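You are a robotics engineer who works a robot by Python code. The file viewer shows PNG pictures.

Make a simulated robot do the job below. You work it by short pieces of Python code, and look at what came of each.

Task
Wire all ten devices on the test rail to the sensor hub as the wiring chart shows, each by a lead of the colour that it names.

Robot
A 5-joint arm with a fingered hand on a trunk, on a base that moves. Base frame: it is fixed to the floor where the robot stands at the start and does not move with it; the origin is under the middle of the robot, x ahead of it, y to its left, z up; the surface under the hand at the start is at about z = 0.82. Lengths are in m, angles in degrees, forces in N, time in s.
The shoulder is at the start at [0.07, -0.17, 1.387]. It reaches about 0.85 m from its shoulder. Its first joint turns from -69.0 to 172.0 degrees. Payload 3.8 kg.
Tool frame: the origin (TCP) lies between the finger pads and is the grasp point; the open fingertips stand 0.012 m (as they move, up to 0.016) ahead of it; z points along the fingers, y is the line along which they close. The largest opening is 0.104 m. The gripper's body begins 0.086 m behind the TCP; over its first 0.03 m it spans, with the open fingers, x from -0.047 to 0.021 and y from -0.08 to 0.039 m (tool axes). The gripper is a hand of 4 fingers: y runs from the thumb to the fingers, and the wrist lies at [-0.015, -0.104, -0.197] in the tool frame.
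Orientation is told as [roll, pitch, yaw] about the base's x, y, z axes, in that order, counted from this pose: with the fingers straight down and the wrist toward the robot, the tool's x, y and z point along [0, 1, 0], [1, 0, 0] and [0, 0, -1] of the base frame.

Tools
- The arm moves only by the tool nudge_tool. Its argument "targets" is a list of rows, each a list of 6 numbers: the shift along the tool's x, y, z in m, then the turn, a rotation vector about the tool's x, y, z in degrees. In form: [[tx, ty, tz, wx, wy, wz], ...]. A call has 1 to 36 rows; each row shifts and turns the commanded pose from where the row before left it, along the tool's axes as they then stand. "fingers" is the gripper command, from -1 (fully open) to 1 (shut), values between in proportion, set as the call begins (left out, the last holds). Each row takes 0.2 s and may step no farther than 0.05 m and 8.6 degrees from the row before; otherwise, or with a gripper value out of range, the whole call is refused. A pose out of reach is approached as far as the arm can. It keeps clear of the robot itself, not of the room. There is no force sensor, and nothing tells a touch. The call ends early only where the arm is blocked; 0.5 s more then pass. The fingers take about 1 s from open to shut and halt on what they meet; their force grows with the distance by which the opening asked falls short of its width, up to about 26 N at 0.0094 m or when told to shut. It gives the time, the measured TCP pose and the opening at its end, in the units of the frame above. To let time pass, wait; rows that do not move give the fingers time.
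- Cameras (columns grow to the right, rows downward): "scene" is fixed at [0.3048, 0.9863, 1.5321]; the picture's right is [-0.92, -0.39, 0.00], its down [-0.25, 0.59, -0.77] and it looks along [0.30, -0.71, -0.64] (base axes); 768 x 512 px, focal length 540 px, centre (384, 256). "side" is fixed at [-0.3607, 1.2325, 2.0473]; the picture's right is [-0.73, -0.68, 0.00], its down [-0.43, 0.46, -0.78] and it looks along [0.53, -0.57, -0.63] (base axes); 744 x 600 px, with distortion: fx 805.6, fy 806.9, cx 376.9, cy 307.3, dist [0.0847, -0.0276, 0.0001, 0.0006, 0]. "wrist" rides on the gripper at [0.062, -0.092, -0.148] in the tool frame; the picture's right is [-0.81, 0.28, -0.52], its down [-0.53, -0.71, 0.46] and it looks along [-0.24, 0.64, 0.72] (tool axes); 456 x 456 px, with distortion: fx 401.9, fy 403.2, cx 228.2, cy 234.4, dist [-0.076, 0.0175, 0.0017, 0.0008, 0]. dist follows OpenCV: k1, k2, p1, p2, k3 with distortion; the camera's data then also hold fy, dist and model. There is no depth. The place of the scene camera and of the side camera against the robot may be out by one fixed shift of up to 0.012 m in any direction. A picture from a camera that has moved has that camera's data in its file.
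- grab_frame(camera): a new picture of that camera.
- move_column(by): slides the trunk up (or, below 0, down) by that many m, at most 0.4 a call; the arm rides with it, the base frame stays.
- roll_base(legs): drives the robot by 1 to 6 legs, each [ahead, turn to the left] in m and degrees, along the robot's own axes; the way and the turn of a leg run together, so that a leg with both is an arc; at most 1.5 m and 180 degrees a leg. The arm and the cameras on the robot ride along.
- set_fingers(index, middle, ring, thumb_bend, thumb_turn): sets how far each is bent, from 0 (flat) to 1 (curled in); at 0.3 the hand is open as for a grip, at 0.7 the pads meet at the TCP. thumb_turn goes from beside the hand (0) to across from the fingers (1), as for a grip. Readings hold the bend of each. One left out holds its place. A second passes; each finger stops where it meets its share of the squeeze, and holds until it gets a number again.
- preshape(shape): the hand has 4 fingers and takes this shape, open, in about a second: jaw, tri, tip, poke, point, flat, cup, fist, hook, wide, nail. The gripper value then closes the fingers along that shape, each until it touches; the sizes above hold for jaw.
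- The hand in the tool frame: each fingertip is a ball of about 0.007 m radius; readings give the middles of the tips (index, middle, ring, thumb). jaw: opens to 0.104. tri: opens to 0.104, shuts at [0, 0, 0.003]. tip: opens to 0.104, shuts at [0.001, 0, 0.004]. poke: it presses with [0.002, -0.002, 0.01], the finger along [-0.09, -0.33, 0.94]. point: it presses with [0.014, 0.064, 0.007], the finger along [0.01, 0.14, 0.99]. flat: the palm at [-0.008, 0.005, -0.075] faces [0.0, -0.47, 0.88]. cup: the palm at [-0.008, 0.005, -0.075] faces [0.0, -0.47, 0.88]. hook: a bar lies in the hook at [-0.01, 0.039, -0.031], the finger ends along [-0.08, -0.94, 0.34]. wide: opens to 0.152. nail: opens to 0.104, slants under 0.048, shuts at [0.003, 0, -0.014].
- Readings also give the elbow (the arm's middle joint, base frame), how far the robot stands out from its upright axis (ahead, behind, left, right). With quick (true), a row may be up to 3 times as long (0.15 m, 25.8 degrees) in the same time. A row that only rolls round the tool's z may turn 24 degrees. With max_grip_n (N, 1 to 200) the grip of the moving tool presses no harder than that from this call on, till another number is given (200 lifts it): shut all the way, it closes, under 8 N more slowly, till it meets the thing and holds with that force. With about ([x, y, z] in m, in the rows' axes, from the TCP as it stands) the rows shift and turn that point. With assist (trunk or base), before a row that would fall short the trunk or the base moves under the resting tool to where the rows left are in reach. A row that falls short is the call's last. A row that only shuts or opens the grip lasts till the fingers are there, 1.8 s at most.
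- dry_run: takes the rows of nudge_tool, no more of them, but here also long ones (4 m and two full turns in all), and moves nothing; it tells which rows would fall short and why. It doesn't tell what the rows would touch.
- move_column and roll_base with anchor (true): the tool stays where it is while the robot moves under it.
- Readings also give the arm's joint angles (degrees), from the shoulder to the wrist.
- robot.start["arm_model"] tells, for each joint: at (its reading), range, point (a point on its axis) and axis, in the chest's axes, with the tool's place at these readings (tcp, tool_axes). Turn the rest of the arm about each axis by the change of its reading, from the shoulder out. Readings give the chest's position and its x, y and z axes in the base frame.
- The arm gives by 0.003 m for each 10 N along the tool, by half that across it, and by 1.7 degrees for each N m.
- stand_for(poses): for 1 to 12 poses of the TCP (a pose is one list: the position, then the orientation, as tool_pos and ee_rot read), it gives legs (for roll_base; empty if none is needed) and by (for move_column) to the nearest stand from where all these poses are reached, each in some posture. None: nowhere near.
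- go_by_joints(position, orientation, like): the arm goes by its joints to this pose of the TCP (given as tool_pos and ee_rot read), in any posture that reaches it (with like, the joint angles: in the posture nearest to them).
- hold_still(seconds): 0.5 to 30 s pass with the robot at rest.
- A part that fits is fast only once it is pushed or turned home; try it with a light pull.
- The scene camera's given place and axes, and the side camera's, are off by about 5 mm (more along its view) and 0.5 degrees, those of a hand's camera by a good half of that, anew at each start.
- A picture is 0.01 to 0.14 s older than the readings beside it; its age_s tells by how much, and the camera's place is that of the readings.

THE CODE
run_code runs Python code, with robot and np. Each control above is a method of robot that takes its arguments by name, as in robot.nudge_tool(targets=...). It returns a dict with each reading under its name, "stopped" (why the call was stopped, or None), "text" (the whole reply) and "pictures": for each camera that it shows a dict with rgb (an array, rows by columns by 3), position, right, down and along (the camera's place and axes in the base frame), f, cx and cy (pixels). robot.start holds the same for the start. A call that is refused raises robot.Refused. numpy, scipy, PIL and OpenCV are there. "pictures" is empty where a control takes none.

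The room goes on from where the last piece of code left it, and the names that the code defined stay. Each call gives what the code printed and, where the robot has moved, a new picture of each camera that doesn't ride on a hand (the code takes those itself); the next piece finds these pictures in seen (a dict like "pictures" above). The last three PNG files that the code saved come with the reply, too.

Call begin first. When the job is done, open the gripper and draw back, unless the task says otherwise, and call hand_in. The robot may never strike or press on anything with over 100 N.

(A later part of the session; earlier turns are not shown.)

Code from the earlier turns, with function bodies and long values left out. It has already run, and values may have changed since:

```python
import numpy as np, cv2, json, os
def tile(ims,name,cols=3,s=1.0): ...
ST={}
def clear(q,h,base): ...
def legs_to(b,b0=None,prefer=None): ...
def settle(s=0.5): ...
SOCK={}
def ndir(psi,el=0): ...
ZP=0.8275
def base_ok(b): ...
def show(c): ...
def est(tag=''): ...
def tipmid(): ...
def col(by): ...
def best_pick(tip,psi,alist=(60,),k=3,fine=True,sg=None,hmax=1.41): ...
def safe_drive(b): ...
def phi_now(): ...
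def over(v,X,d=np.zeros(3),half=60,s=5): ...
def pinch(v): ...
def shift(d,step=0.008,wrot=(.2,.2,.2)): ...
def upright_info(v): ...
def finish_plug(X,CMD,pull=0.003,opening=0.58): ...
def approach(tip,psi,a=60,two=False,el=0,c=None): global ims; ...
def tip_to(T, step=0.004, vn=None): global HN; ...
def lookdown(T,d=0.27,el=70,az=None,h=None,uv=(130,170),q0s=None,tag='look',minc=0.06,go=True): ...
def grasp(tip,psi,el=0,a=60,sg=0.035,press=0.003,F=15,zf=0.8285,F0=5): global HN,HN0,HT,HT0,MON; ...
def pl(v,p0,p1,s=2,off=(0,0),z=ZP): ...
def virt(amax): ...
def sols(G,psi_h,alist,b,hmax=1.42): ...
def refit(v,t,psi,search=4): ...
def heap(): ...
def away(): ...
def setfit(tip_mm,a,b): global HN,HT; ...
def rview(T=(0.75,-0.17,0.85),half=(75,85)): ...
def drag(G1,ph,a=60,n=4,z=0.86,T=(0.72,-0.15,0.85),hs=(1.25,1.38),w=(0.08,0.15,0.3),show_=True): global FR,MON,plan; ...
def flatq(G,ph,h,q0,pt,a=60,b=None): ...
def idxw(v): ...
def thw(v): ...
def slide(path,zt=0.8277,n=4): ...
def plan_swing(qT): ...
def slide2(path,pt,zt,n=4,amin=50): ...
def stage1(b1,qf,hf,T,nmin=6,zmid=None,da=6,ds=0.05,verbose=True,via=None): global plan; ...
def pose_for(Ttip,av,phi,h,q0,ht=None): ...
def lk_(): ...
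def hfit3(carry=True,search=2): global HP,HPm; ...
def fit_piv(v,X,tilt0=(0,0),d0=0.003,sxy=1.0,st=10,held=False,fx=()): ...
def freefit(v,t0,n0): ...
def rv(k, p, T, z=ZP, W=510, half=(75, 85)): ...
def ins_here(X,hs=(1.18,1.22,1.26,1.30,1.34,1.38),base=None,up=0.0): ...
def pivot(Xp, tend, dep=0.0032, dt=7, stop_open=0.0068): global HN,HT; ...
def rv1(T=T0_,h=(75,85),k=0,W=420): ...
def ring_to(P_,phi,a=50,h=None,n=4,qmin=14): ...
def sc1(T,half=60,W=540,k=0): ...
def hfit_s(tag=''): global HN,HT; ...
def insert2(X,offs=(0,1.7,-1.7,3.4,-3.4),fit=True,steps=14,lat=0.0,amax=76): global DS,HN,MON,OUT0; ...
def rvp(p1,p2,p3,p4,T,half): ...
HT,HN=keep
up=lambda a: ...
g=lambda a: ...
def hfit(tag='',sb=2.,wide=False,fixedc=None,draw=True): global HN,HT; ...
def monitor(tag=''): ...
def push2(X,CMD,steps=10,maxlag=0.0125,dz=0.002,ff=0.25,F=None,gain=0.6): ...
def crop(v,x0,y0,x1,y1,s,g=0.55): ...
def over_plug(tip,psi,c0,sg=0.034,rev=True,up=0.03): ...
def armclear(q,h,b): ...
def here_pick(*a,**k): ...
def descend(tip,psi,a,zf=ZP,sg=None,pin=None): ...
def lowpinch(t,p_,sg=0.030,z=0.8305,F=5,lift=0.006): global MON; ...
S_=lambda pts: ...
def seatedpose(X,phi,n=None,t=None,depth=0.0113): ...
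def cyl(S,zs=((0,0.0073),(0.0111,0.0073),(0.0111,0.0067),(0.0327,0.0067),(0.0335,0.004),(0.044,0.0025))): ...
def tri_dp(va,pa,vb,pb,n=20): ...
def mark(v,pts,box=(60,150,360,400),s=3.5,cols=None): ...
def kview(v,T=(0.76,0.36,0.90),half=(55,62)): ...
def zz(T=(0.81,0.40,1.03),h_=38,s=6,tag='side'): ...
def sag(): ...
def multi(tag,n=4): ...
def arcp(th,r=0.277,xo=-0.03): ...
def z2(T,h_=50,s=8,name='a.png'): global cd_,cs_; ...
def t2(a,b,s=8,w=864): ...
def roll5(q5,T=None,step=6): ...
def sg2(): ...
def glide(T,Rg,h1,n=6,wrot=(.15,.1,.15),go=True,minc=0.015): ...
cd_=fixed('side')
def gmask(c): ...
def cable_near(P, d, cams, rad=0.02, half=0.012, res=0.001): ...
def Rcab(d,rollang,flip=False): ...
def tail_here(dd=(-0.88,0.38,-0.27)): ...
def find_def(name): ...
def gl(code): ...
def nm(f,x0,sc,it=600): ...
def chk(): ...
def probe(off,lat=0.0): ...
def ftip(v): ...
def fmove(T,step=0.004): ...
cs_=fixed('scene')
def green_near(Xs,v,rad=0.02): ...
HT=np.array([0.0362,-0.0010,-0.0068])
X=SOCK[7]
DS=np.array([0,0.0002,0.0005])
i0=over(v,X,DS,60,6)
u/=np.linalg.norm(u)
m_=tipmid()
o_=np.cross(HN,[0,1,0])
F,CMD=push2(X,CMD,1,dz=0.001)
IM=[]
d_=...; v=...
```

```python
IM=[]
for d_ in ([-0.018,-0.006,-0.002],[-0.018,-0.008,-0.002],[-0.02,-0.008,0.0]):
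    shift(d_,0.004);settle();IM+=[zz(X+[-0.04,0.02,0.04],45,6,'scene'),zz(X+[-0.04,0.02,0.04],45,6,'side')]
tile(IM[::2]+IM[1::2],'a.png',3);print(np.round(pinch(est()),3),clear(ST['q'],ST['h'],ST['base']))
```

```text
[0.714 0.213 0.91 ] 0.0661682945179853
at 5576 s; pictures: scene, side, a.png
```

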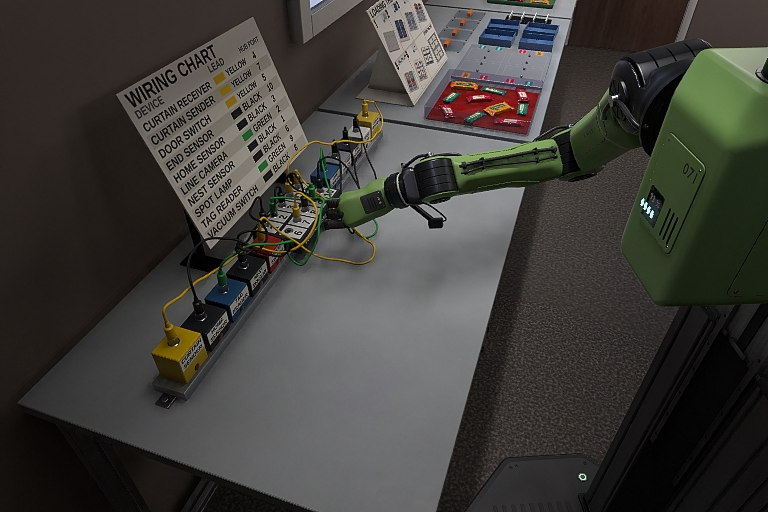

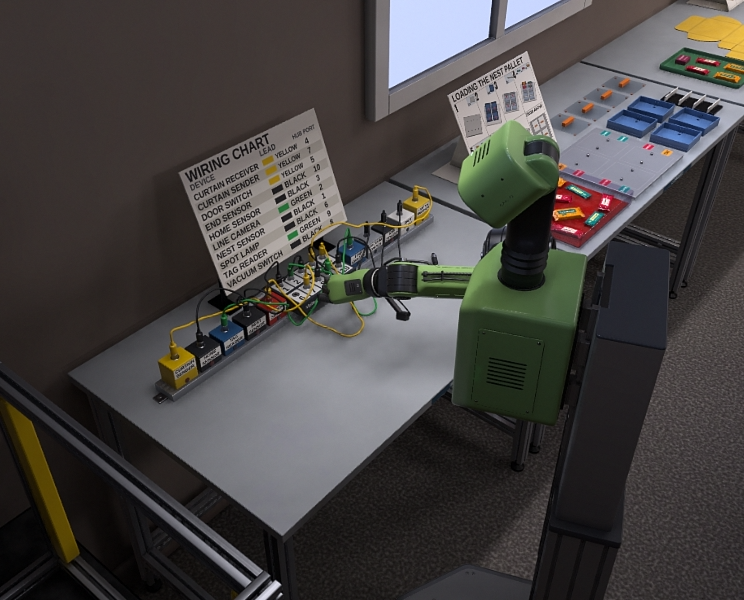

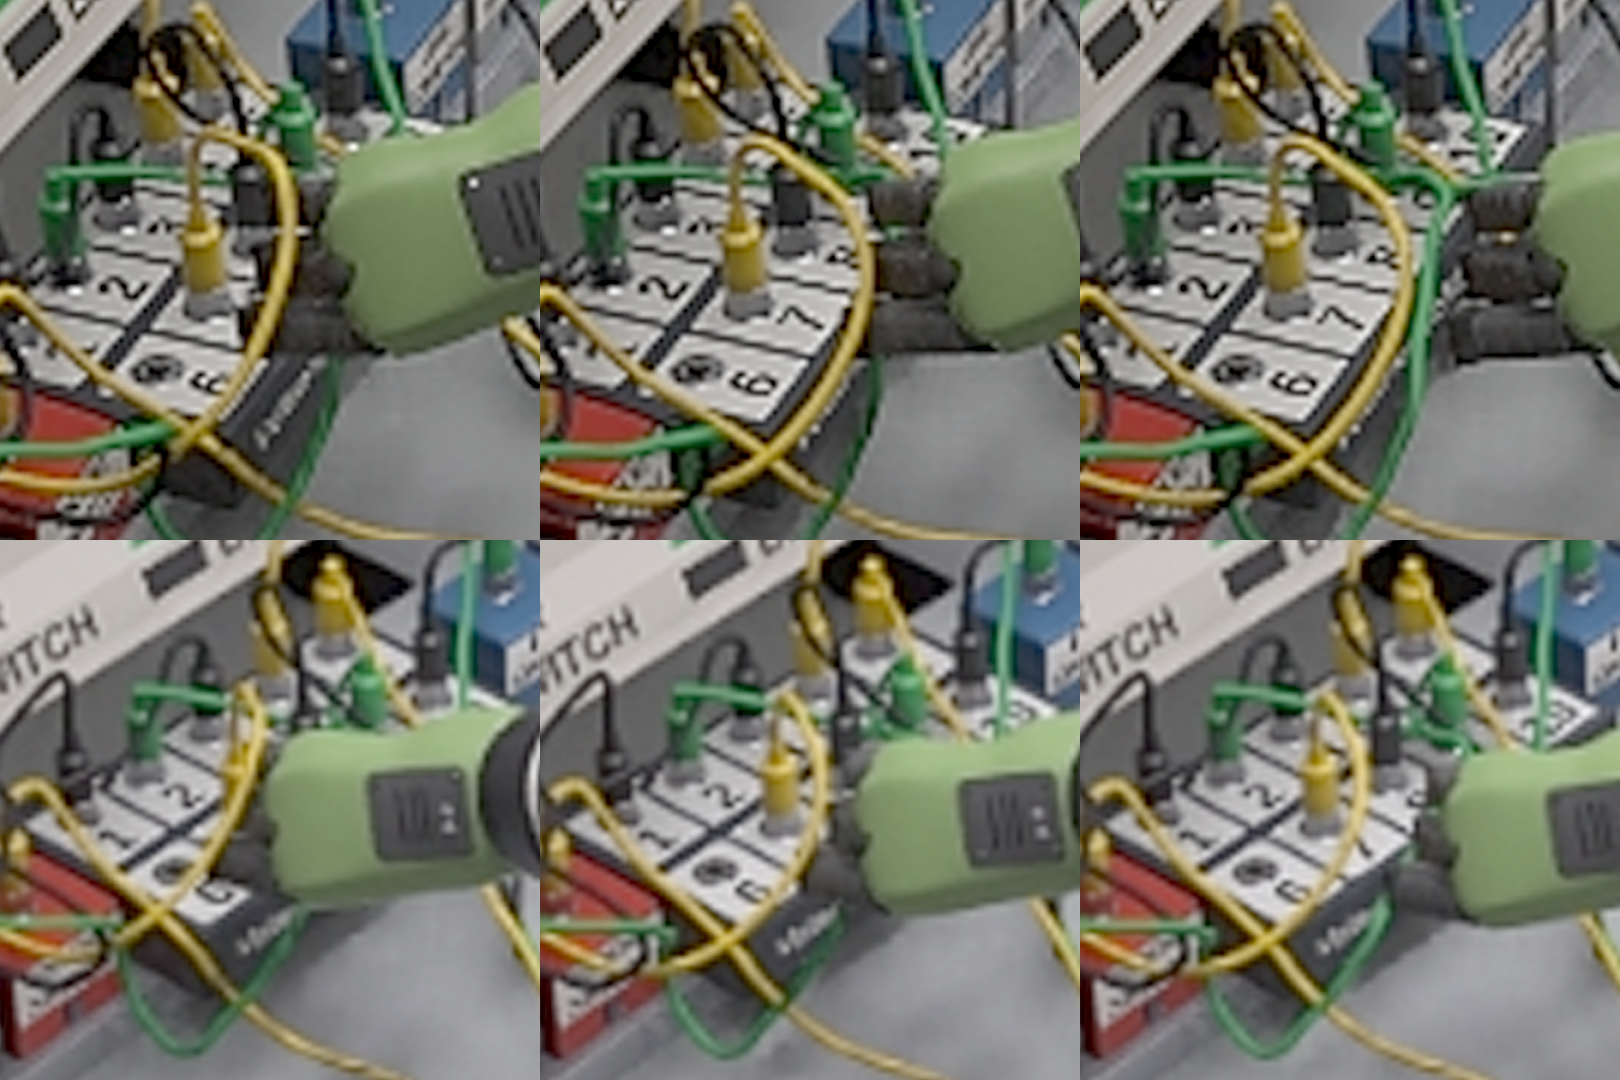

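```python
shift([-0.02,0,0.03],0.01);away();ims=[];vh=lookdown(SOCK[6]+[-0.02,0.02,0.02],0.24,65,uv=(150,190));tile([crop(vh,0,0,400,430,2.3)],'a.png',1);O=z2((0.79,0.27,0.91),44,9.8,'b.png');cs6,cd6,O6=cs_,cd_,O
```

```text
look cost 0.36 [ 27.  22.  68. -86.  23.] 1.44
org [250.426 178.479] [254.0977 245.003 ]
at 5587 s; pictures: scene, side, a.png, b.png
```

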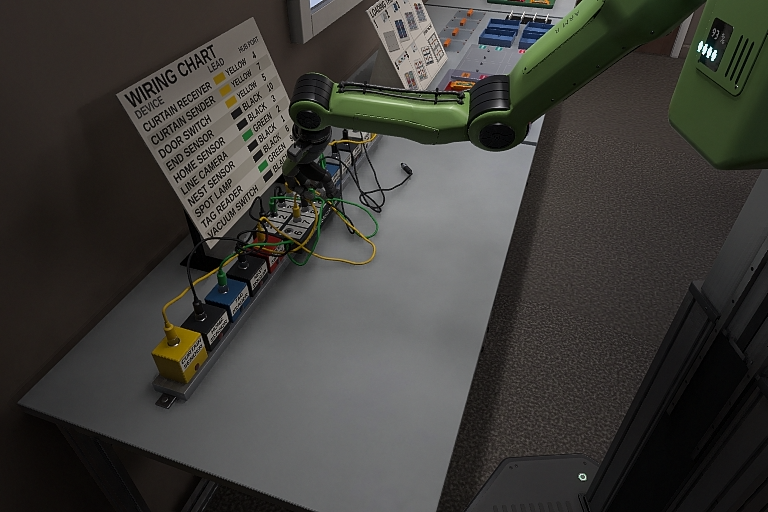

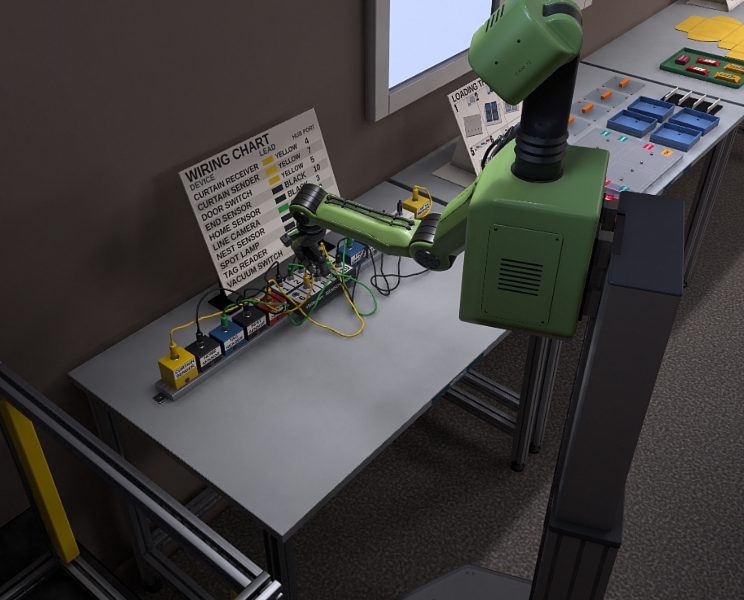

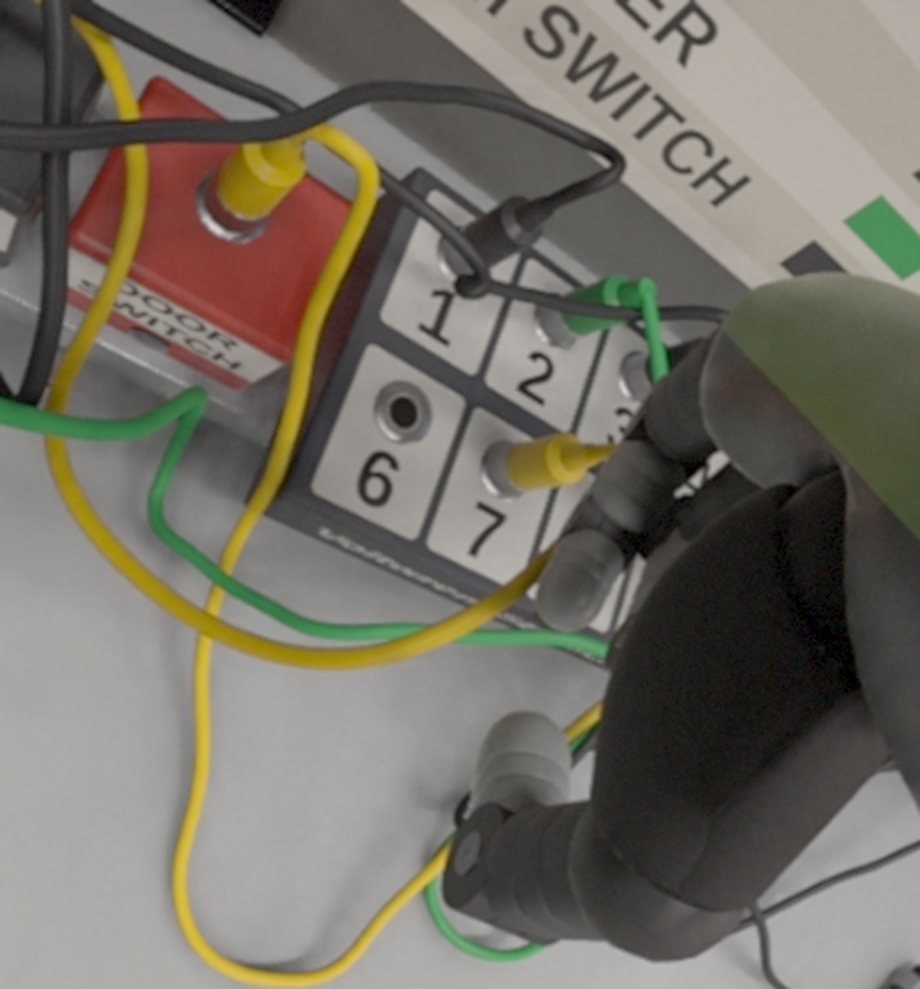

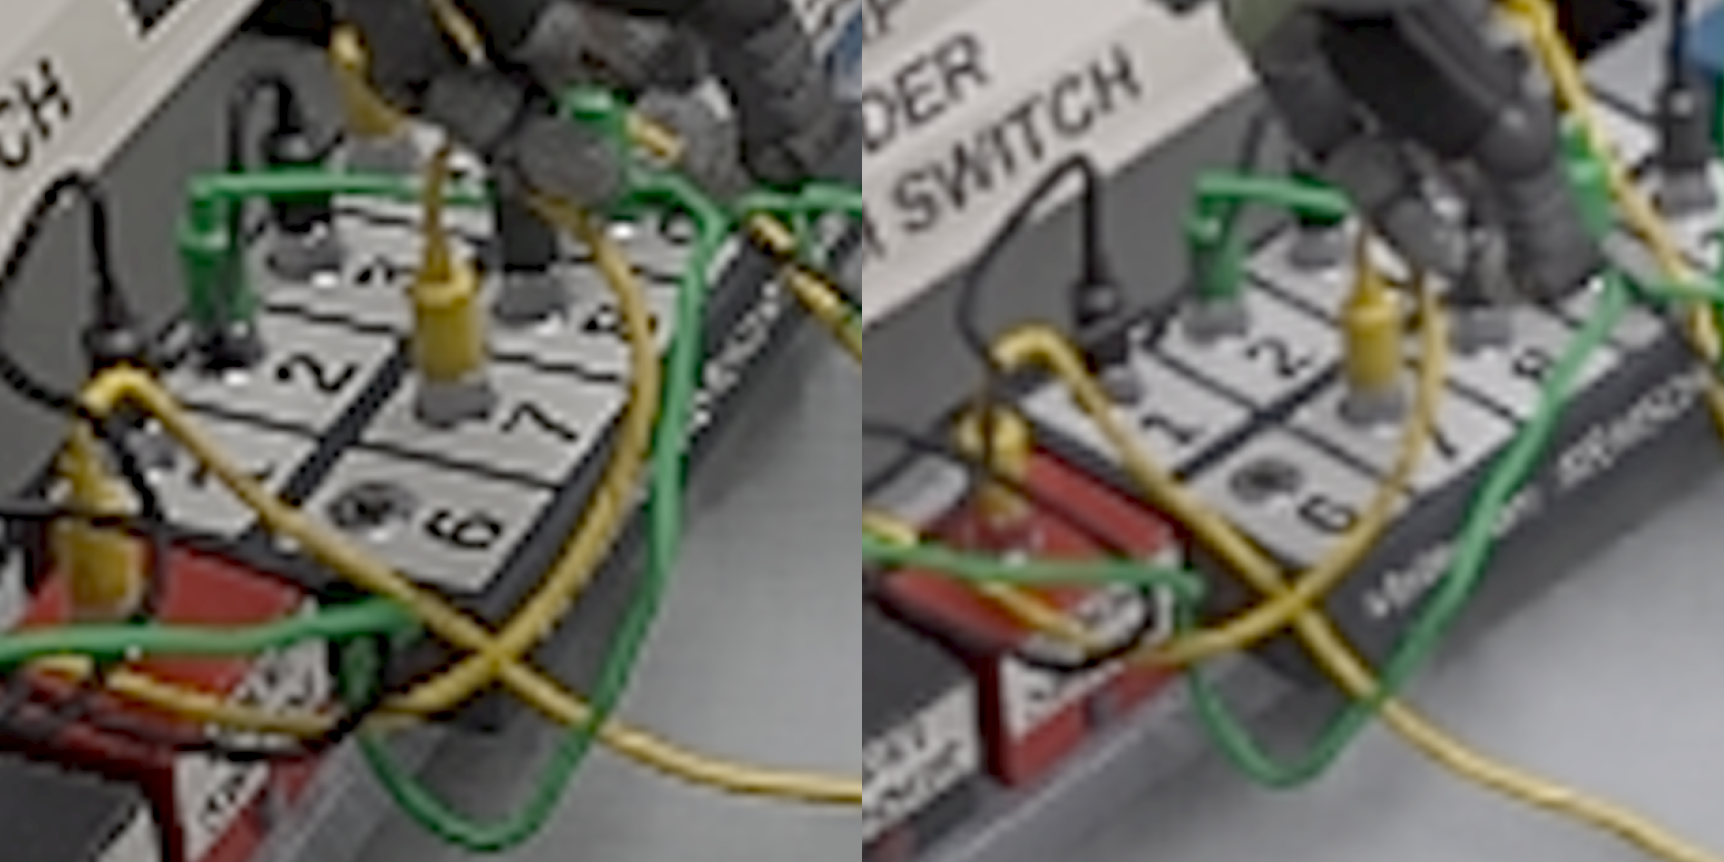

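```python
safe_drive((0.08,0.0,30));ims=[];va=lookdown((0.74,-0.03,0.84),0.33,75,uv=(150,190));tile([crop(va,0,0,456,456,2.2)],'a.png',1)
vb=lookdown((0.74,0.02,0.84),0.22,55,uv=(150,190));tile([crop(vb,0,0,456,456,2.2)],'b.png',1)
```

```text
look cost 0.35 [-58. 136. 119. -21. -64.] 1.33
look cost 0.54 [ 18.  10.  69. -51. -95.] 1.44
at 5625 s; pictures: scene, side, a.png, b.png
```

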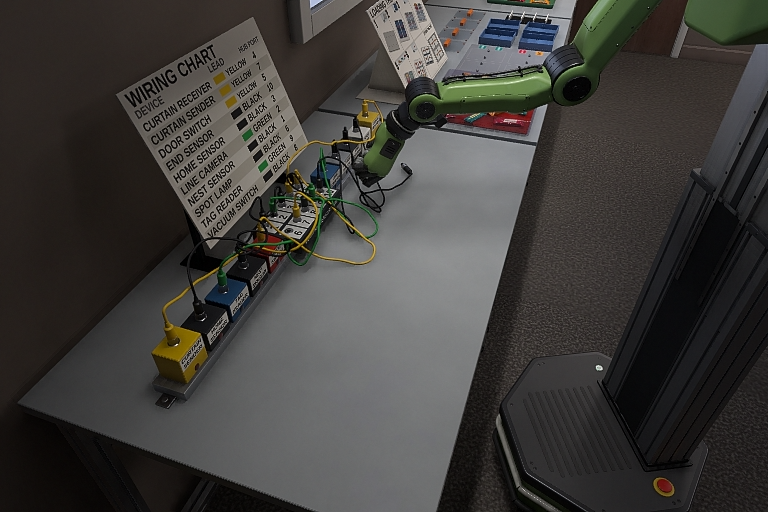

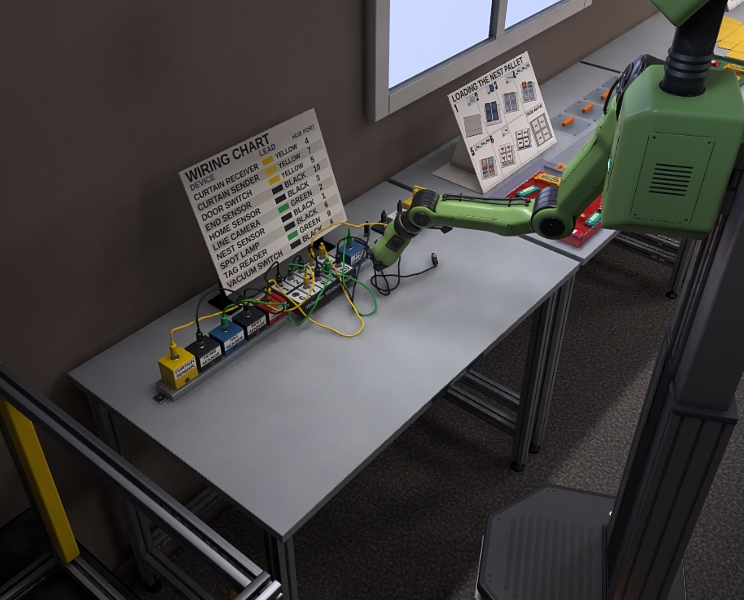

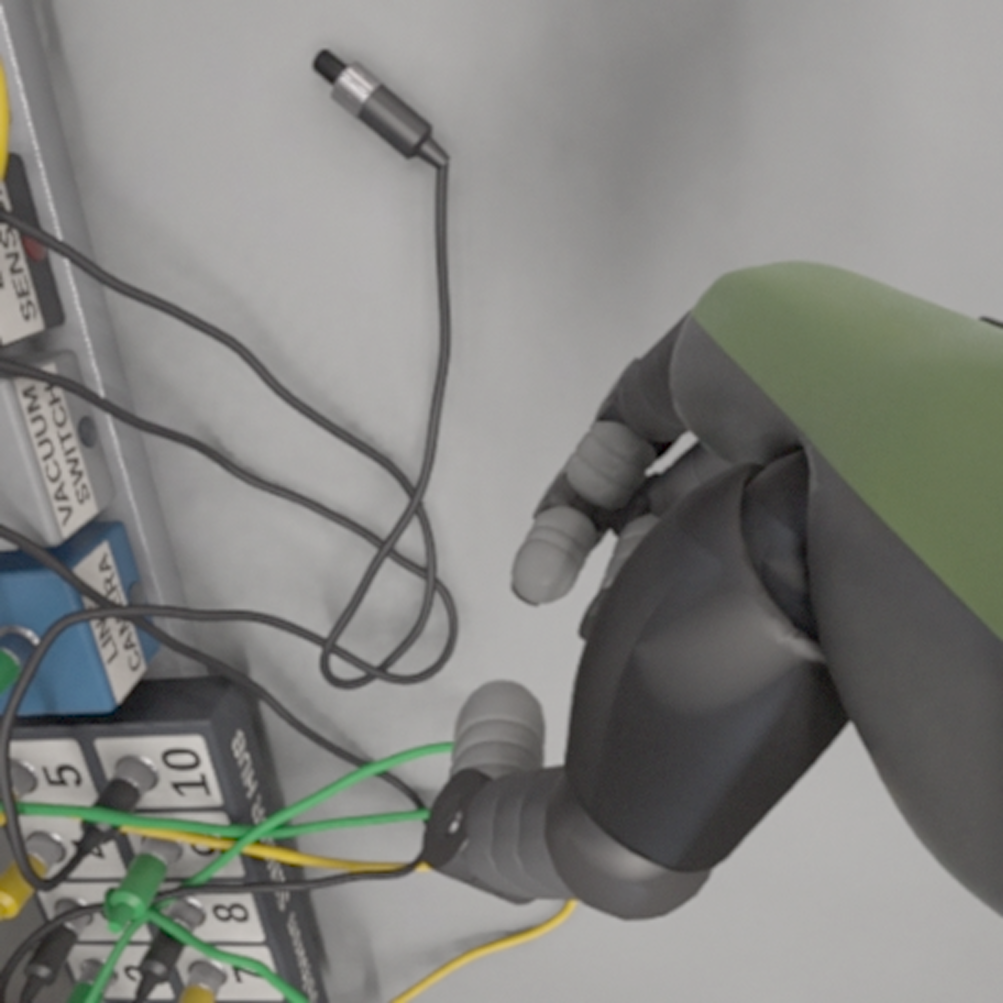

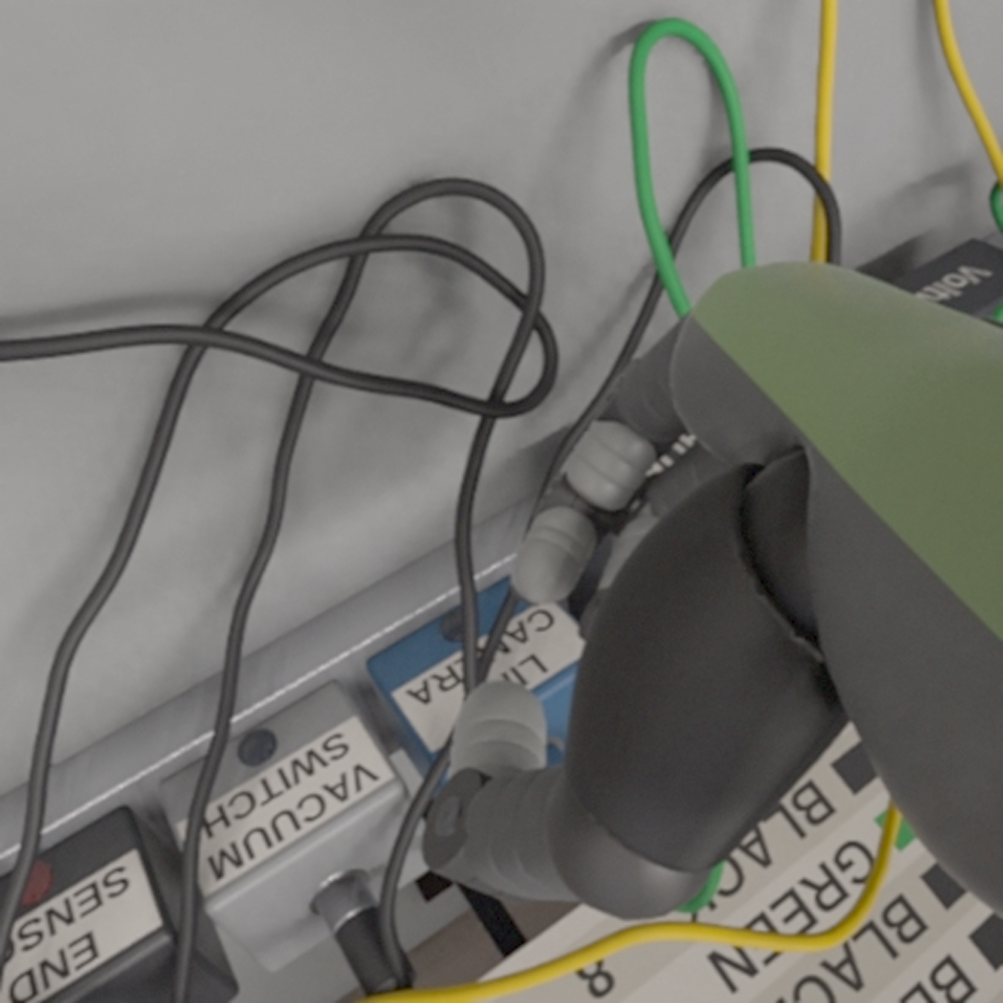

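```python
import time,inspect
from PIL import Image
def sv(v,s,name):
    im=Image.fromarray(v['rgb']).resize((int(v['rgb'].shape[1]*s),int(v['rgb'].shape[0]*s)),Image.BICUBIC); im.save(name)
sv(va,2.2,'a.png'); sv(vb,2.2,'b.png')
```

```text
at 5625 s; pictures: a.png, b.png
```

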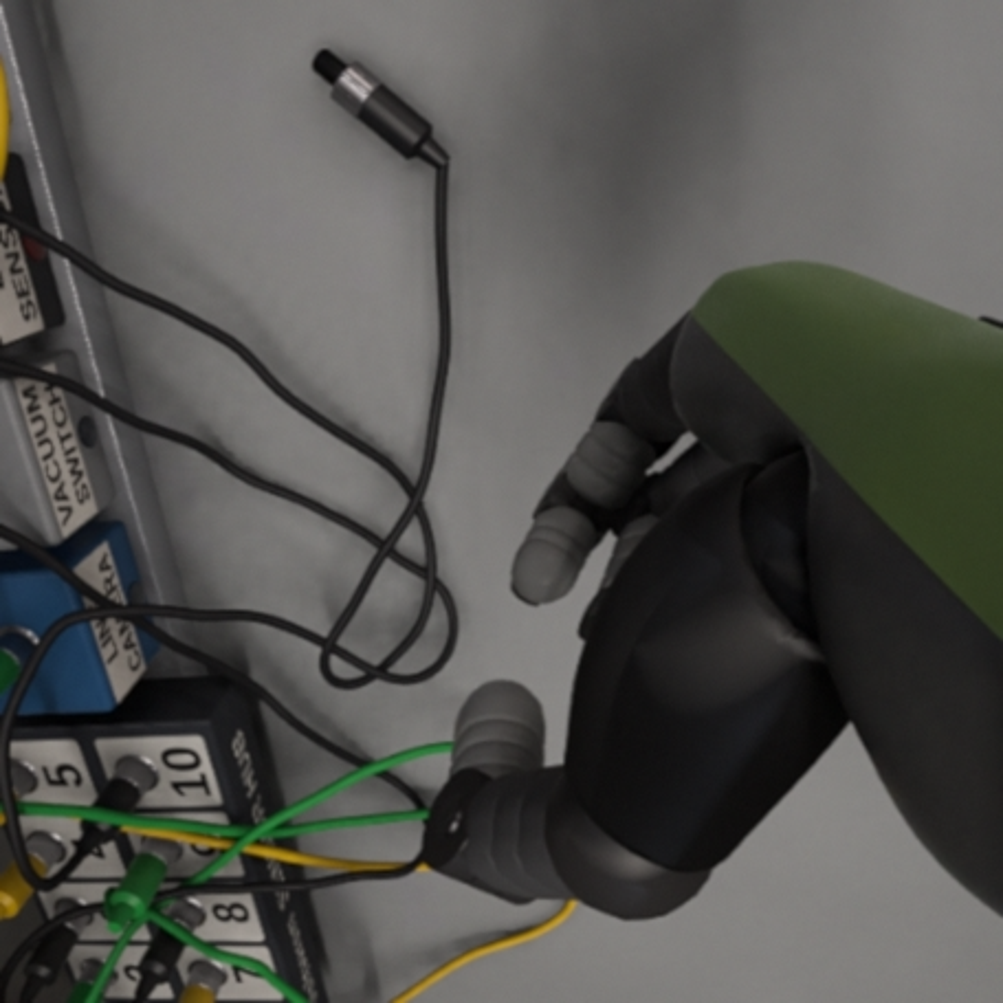

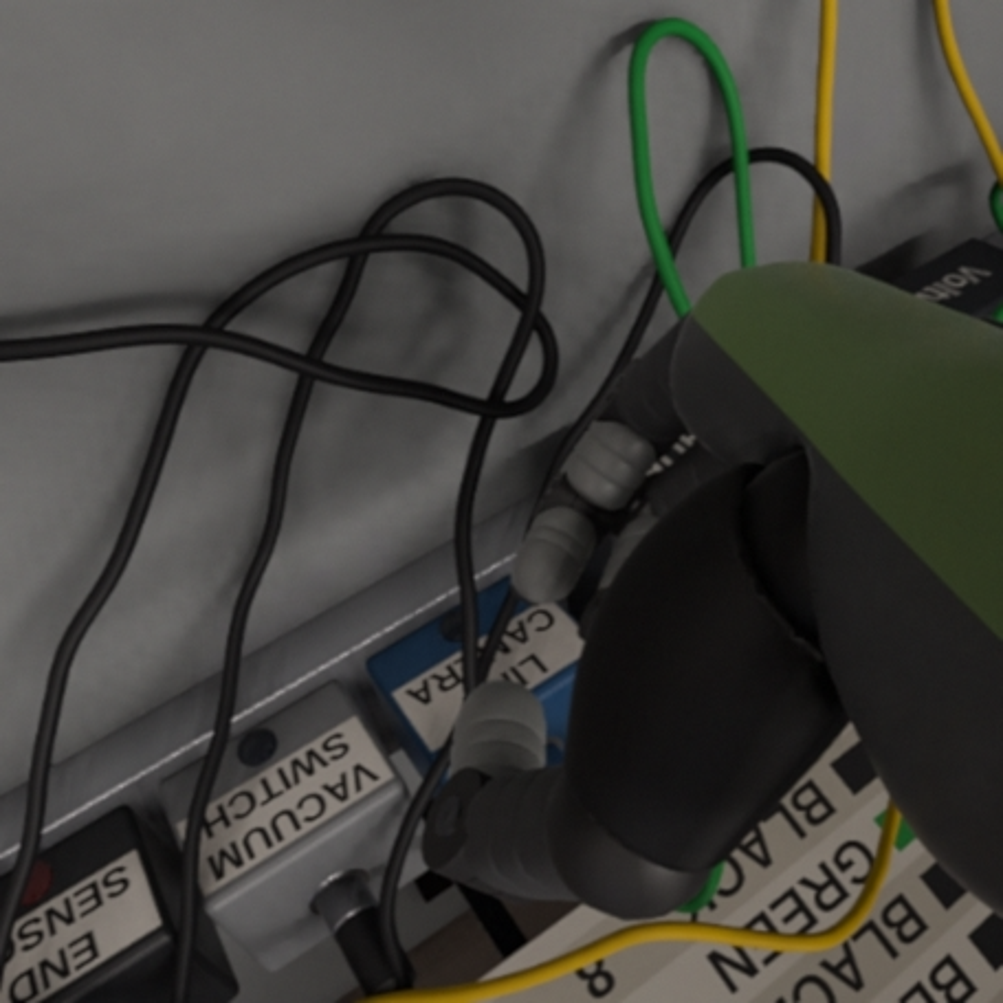

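```python
t,ps=pl(va,(320,57),(445,160),2.2);print(t,ps)
t,ps,s_=refit(va,t,ps,5);print(t,ps,s_)
for tp,p_ in [((0.735,-0.155),315),((0.73,-0.13),340),((0.73,-0.12),0),((0.52,0.17),160),((0.52,0.05),180),((0.55,0.27),120),((0.6,0.3),90)]:
    print('--',tp,p_)
    try: cs=best_pick(np.r_[tp,ZP],p_,(60,),k=2,fine=False)
    except Exception as e: print('err',e)
```

```text
[ 0.7299 -0.1481  0.8275] 318.79518076559464
[ 0.7312 -0.1486  0.8275] 318.33658835288344 0.2963287715608183
-- (0.735, -0.155) 315
{'tot': np.float64(0.367), 'score': np.float64(1.0), 'base': array([ 0.08,  0.3 , 30.  ]), 'h': np.float64(1.263), 'q': array([ 17.306,  46.262,  51.649, -93.124, 151.038]), 'sl': np.float64(2.12), 'a': np.int64(60)}
{'tot': np.float64(0.306), 'score': np.float64(0.984), 'base': array([ 0.12,  0.4 , 20.  ]), 'h': np.float64(1.204), 'q': array([ 19.706,  49.62 ,  58.448, -94.468, 140.617]), 'sl': np.float64(1.614), 'a': np.int64(60)}
-- (0.73, -0.13) 340
{'tot': np.float64(0.6), 'score': np.float64(0.919), 'base': array([-0.08, -0.05, 60.  ]), 'h': np.float64(1.226), 'q': array([ 22.816,  48.877,  47.967, -96.626, 149.772]), 'sl': np.float64(1.893), 'a': np.int64(60)}
{'tot': np.float64(0.521), 'score': np.float64(0.788), 'base': array([-0.08, -0.15, 70.  ]), 'h': np.float64(1.234), 'q': array([ 27.144,  49.515,  36.953, -95.301, 154.229]), 'sl': np.float64(2.609), 'a': np.int64(60)}
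-- (0.73, -0.12) 0
{'tot': np.float64(0.805), 'score': np.float64(1.0), 'base': array([-0.048, -0.08 , 60.45 ]), 'h': np.float64(1.305), 'q': array([  6.111,  44.613,  61.03 , -84.52 , 148.588]), 'sl': np.float64(2.33), 'a': np.int64(60)}
{'tot': np.float64(0.804), 'score': np.float64(1.0), 'base': array([-0.04, -0.1 , 60.  ]), 'h': np.float64(1.279), 'q': array([  6.451,  44.806,  67.998, -91.415, 147.981]), 'sl': np.float64(2.114), 'a': np.int64(60)}
-- (0.52, 0.17) 160
{'tot': np.float64(0.814), 'score': np.float64(0.919), 'base': array([ 0.125,  0.021, 50.45 ]), 'h': np.float64(1.139), 'q': array([-45.673, 106.708, 121.231,   5.864, 111.768]), 'sl': np.float64(10.086), 'a': np.int64(60)}
{'tot': np.float64(0.786), 'score': np.float64(0.931), 'base': array([ 0.038, -0.029, 60.45 ]), 'h': np.float64(1.16), 'q': array([-46.181, 101.391, 101.118,  19.108, 113.992]), 'sl': np.float64(13.619), 'a': np.int64(60)}
-- (0.52, 0.05) 180
{'tot': np.float64(0.628), 'score': np.float64(0.693), 'base': array([ 0.125,  0.021, 40.45 ]), 'h': np.float64(1.134), 'q': array([-50.41 , 117.55 , 110.841,  33.137,  95.29 ]), 'sl': np.float64(5.402), 'a': np.int64(60)}
{'tot': np.float64(0.623), 'score': np.float64(0.728), 'base': array([ 0.038, -0.029, 50.45 ]), 'h': np.float64(1.128), 'q': array([-49.607, 112.655,  93.074,  45.425,  99.715]), 'sl': np.float64(5.786), 'a': np.int64(60)}
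-- (0.55, 0.27) 120
{'tot': np.float64(0.842), 'score': np.float64(1.0), 'base': array([ 0.08,  0.  , 70.  ]), 'h': np.float64(1.22), 'q': array([-42.626,  74.657, 118.695, -33.52 , 122.887]), 'sl': np.float64(-5.154), 'a': np.int64(60)}
{'tot': np.float64(0.839), 'score': np.float64(0.999), 'base': array([ 0.081, -0.004, 70.45 ]), 'h': np.float64(1.219), 'q': array([-42.586,  74.755, 118.918, -34.072, 123.292]), 'sl': np.float64(-4.841), 'a': np.int64(60)}
-- (0.6, 0.3) 90
{'tot': np.float64(0.854), 'score': np.float64(0.999), 'base': array([ 0.038, -0.029, 60.45 ]), 'h': np.float64(1.264), 'q': array([  1.068,  24.902,  99.353, -60.229,  79.478]), 'sl': np.float64(0.998), 'a': np.int64(60)}
{'tot': np.float64(0.842), 'score': np.float64(1.0), 'base': array([ 0.08,  0.  , 70.  ]), 'h': np.float64(1.245), 'q': array([-19.501,  43.124, 115.407, -64.281, 106.97 ]), 'sl': np.float64(1.658), 'a': np.int64(60)}
at 5625 s; pictures: none, as the robot has not moved
```

```python
X=SOCK[6];print(X)
G=np.array(t)-0.035*ndir(ps)
for b in [(0.08,0.3,30),(0.07,0.25,37),(0.07,0.25,30),(0.07,0.3,35),(0.07,0.28,33),(0.05,0.3,30),(0.1,0.3,30),(0.1,0.3,35),(0.1,0.25,35),(0.08,0.33,30)]:
    so=sols(G,ps,(60,),b)
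    so=sorted(so,key=lambda c:-c['score'])
    print(b,base_ok(b),[(round(c['score'],2),round(c['h'],2),np.round(c['q'])) for c in so[:1]])
    try: CI=ins_here(X,(1.245,),np.array(b,float))
    except Exception as e: print(e)
```

```text
[0.8164 0.2569 0.8738]
(0.08, 0.3, 30) True [(1.0, np.float64(1.28), array([ 14.,  45.,  54., -91., 151.]))]
h 1.25 [ 13.  27.  93. -40. -43.] phi -27 res 0.0 cond [0.37 0.09] arm clear 0.067
(0.07, 0.25, 37) True [(0.72, np.float64(1.33), array([ 14.,  43.,  42., -84., 158.]))]
h 1.25 [ 10.  32.  93. -39. -37.] phi -23 res 0.0 cond [0.39 0.1 ] arm clear 0.079
(0.07, 0.25, 30) True [(0.47, np.float64(1.22), array([  15.,   46.,   68., -106.,  150.]))]
h 1.25 [ 18.  21.  89. -40. -50.] phi -24 res 0.0 cond [0.38 0.09] arm clear 0.062
(0.07, 0.3, 35) True [(np.float64(0.81), np.float64(1.32), array([ 16.,  45.,  36., -78., 153.]))]
h 1.25 [  8.  36.  93. -39. -33.] phi -26 res 0.0 cond [0.4  0.11] arm clear 0.087
(0.07, 0.28, 33) True [(0.93, np.float64(1.3), array([ 15.,  45.,  49., -88., 153.]))]
h 1.25 [ 13.  29.  92. -40. -41.] phi -26 res 0.0 cond [0.38 0.1 ] arm clear 0.073
(0.05, 0.3, 30) True [(np.float64(0.92), np.float64(1.22), array([ 20.,  49.,  56., -97., 146.]))]
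h 1.25 [ 18.  26.  85. -38. -45.] phi -29 res 0.0 cond [0.4  0.09] arm clear 0.075
(0.1, 0.3, 30) True [(0.9, np.float64(1.31), array([ 11.,  44.,  53., -88., 154.]))]
h 1.25 [  9.  28.  98. -41. -42.] phi -26 res 0.0 cond [0.36 0.09] arm clear 0.064
(0.1, 0.3, 35) True [(np.float64(0.61), np.float64(1.36), array([ 12.,  43.,  36., -75., 157.]))]
h 1.25 [  2.  38. 100. -39. -30.] phi -24 res 0.0 cond [0.41 0.12] arm clear 0.089
(0.1, 0.25, 35) True [(0.59, np.float64(1.35), array([  9.,  41.,  50., -86., 160.]))]
h 1.25 [  8.  30.  99. -41. -39.] phi -22 res 0.0 cond [0.37 0.1 ] arm clear 0.067
(0.08, 0.33, 30) True [(1.0, np.float64(1.29), array([ 16.,  46.,  46., -84., 150.]))]
h 1.25 [ 10.  31.  94. -40. -38.] phi -29 res 0.0 cond [0.38 0.1 ] arm clear 0.075
at 5625 s; pictures: none, as the robot has not moved
```

```python
b=(0.07,0.28,33)
print(legs_to(np.array(b,float)))
```

```text
[[0, 61.868135111206186], [0.2843326572871994, 0], [0, -59.317993460618865]]
at 5625 s; pictures: none, as the robot has not moved
```

```python
safe_drive(np.array(b,float));print(ST['base'])
so=sorted(sols(G,ps,(60,),ST['base']),key=lambda c:-c['score']);c=so[0];show(c)
CI=ins_here(X,(1.245,))[0]
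tip,psi,el=approach(t,ps,60,c=c)
```

```text
[ 0.0641  0.2772 34.34  ]
{'score': np.float64(0.917), 'base': array([ 0.064,  0.277, 34.34 ]), 'h': np.float64(1.305), 'q': array([ 15.48 ,  44.817,  44.848, -85.73 , 153.664]), 'a': np.int64(60)}
h 1.25 [ 12.  31.  91. -39. -39.] phi -26 res 0.0 cond [0.39 0.1 ] arm clear 0.077
plug [ 0.731  -0.1493  0.8275] 318.37042116419383 0.2554534331546657
at 5653 s; pictures: scene, side, a.png
```

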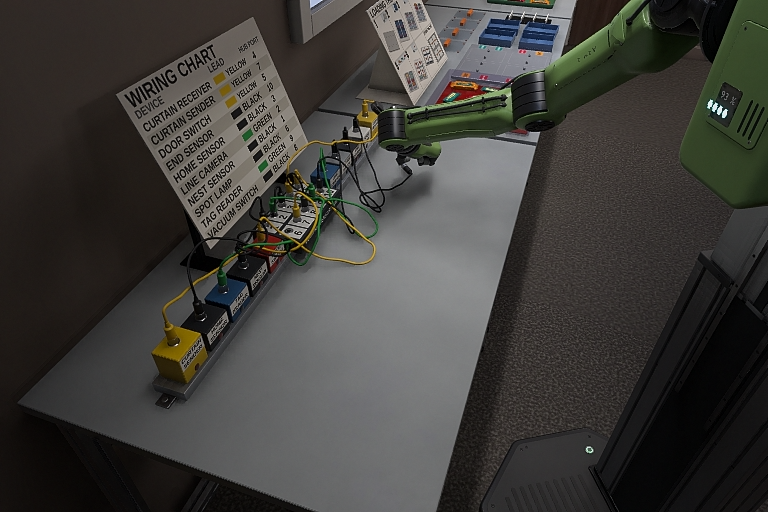

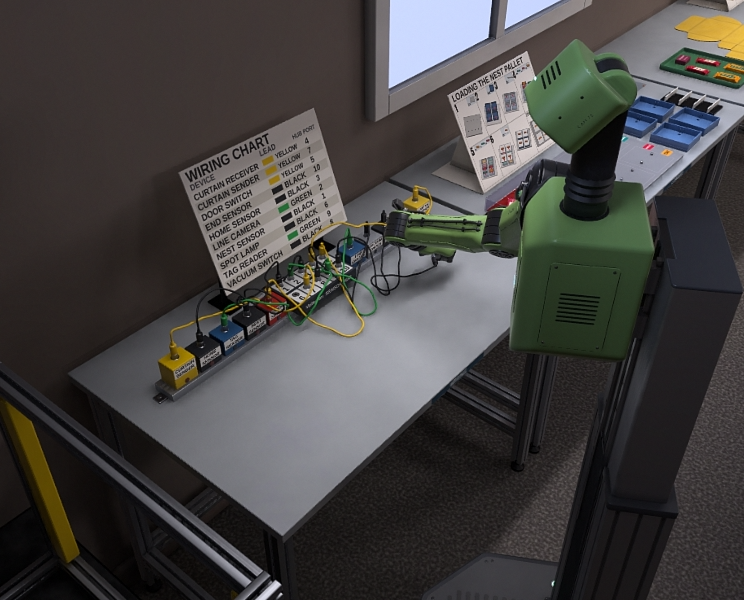

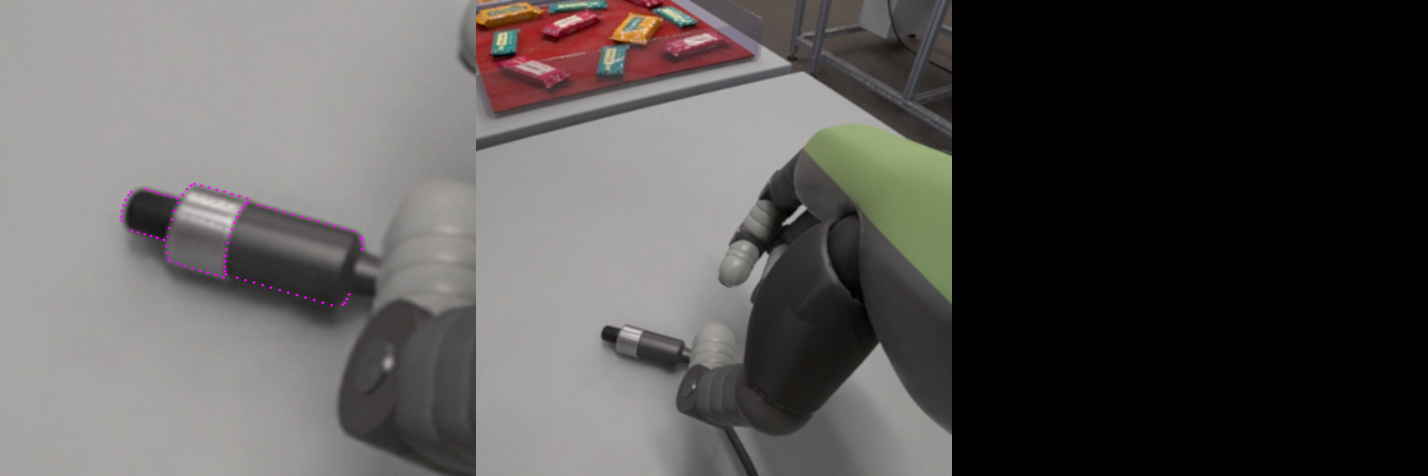

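```python
X=SOCK[6]; v=grasp(tip,psi,0,a=60,sg=0.035,F=20)
print(ST['r']['opening'],np.round(ST['q']),ST['h'])
```

```text
pre err [ 1.4159  0.6675 -0.7953] [-0.1762  0.0691  0.0045]
down [0.1093 0.6055 0.5563] [[0.0028, 0.0179, -0.0133], [-0.0085, -0.0037, -0.0466], [-0.0253, -0.0072, -0.0546], [0.0023, -0.0185, -0.0151]]
pressed z [np.float64(0.8278), np.float64(0.8279)]
shut open 0.011 tip [34.4  0.   4.5] ab [57.3  1.9] grip s 37.2 out -0.3 side -0.1 s 0.271
lift open 0.0105 tip [33.4 -2.   6.8] ab [55.5 -1.4] grip s 37.1 out 0.1 side 0.1 s 0.274
firm open 0.0088 tip [33.8 -0.8  6.5] ab [56.   0.8] grip s 36.8 out -0.5 side 0.3 s 0.271
0.0088 [ 15.  45.  45. -86. 154.] 1.317
at 5664 s; pictures: scene, side, b.png
```

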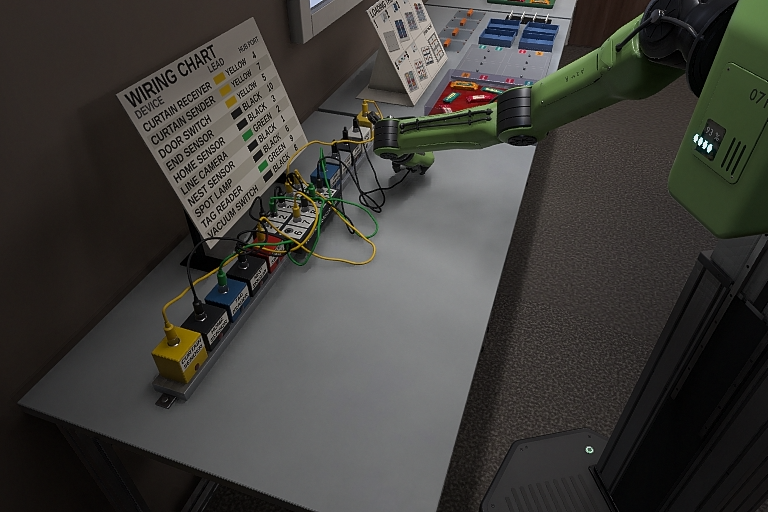

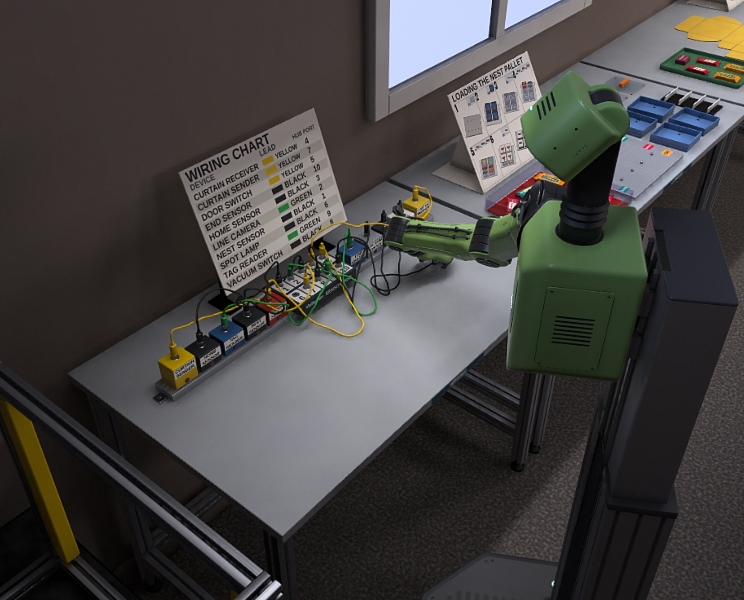

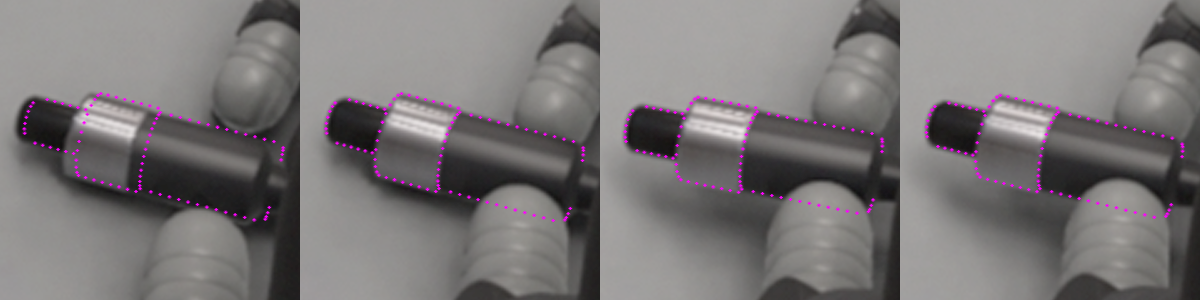

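```python
col(0.04);settle();v=hfit('up',sb=3)
CI=ins_here(X,(1.245,))[0]
```

```text
up open 0.0088 tip [33.8 -0.8  6.6] ab [55.8  0.9] grip s 36.8 out -0.5 side 0.4 s 0.311
h 1.25 [ 17.  30.  91. -51. -36.] phi -33 res 0.0 cond [0.38 0.11] arm clear 0.081
at 5666 s; pictures: scene, side
```

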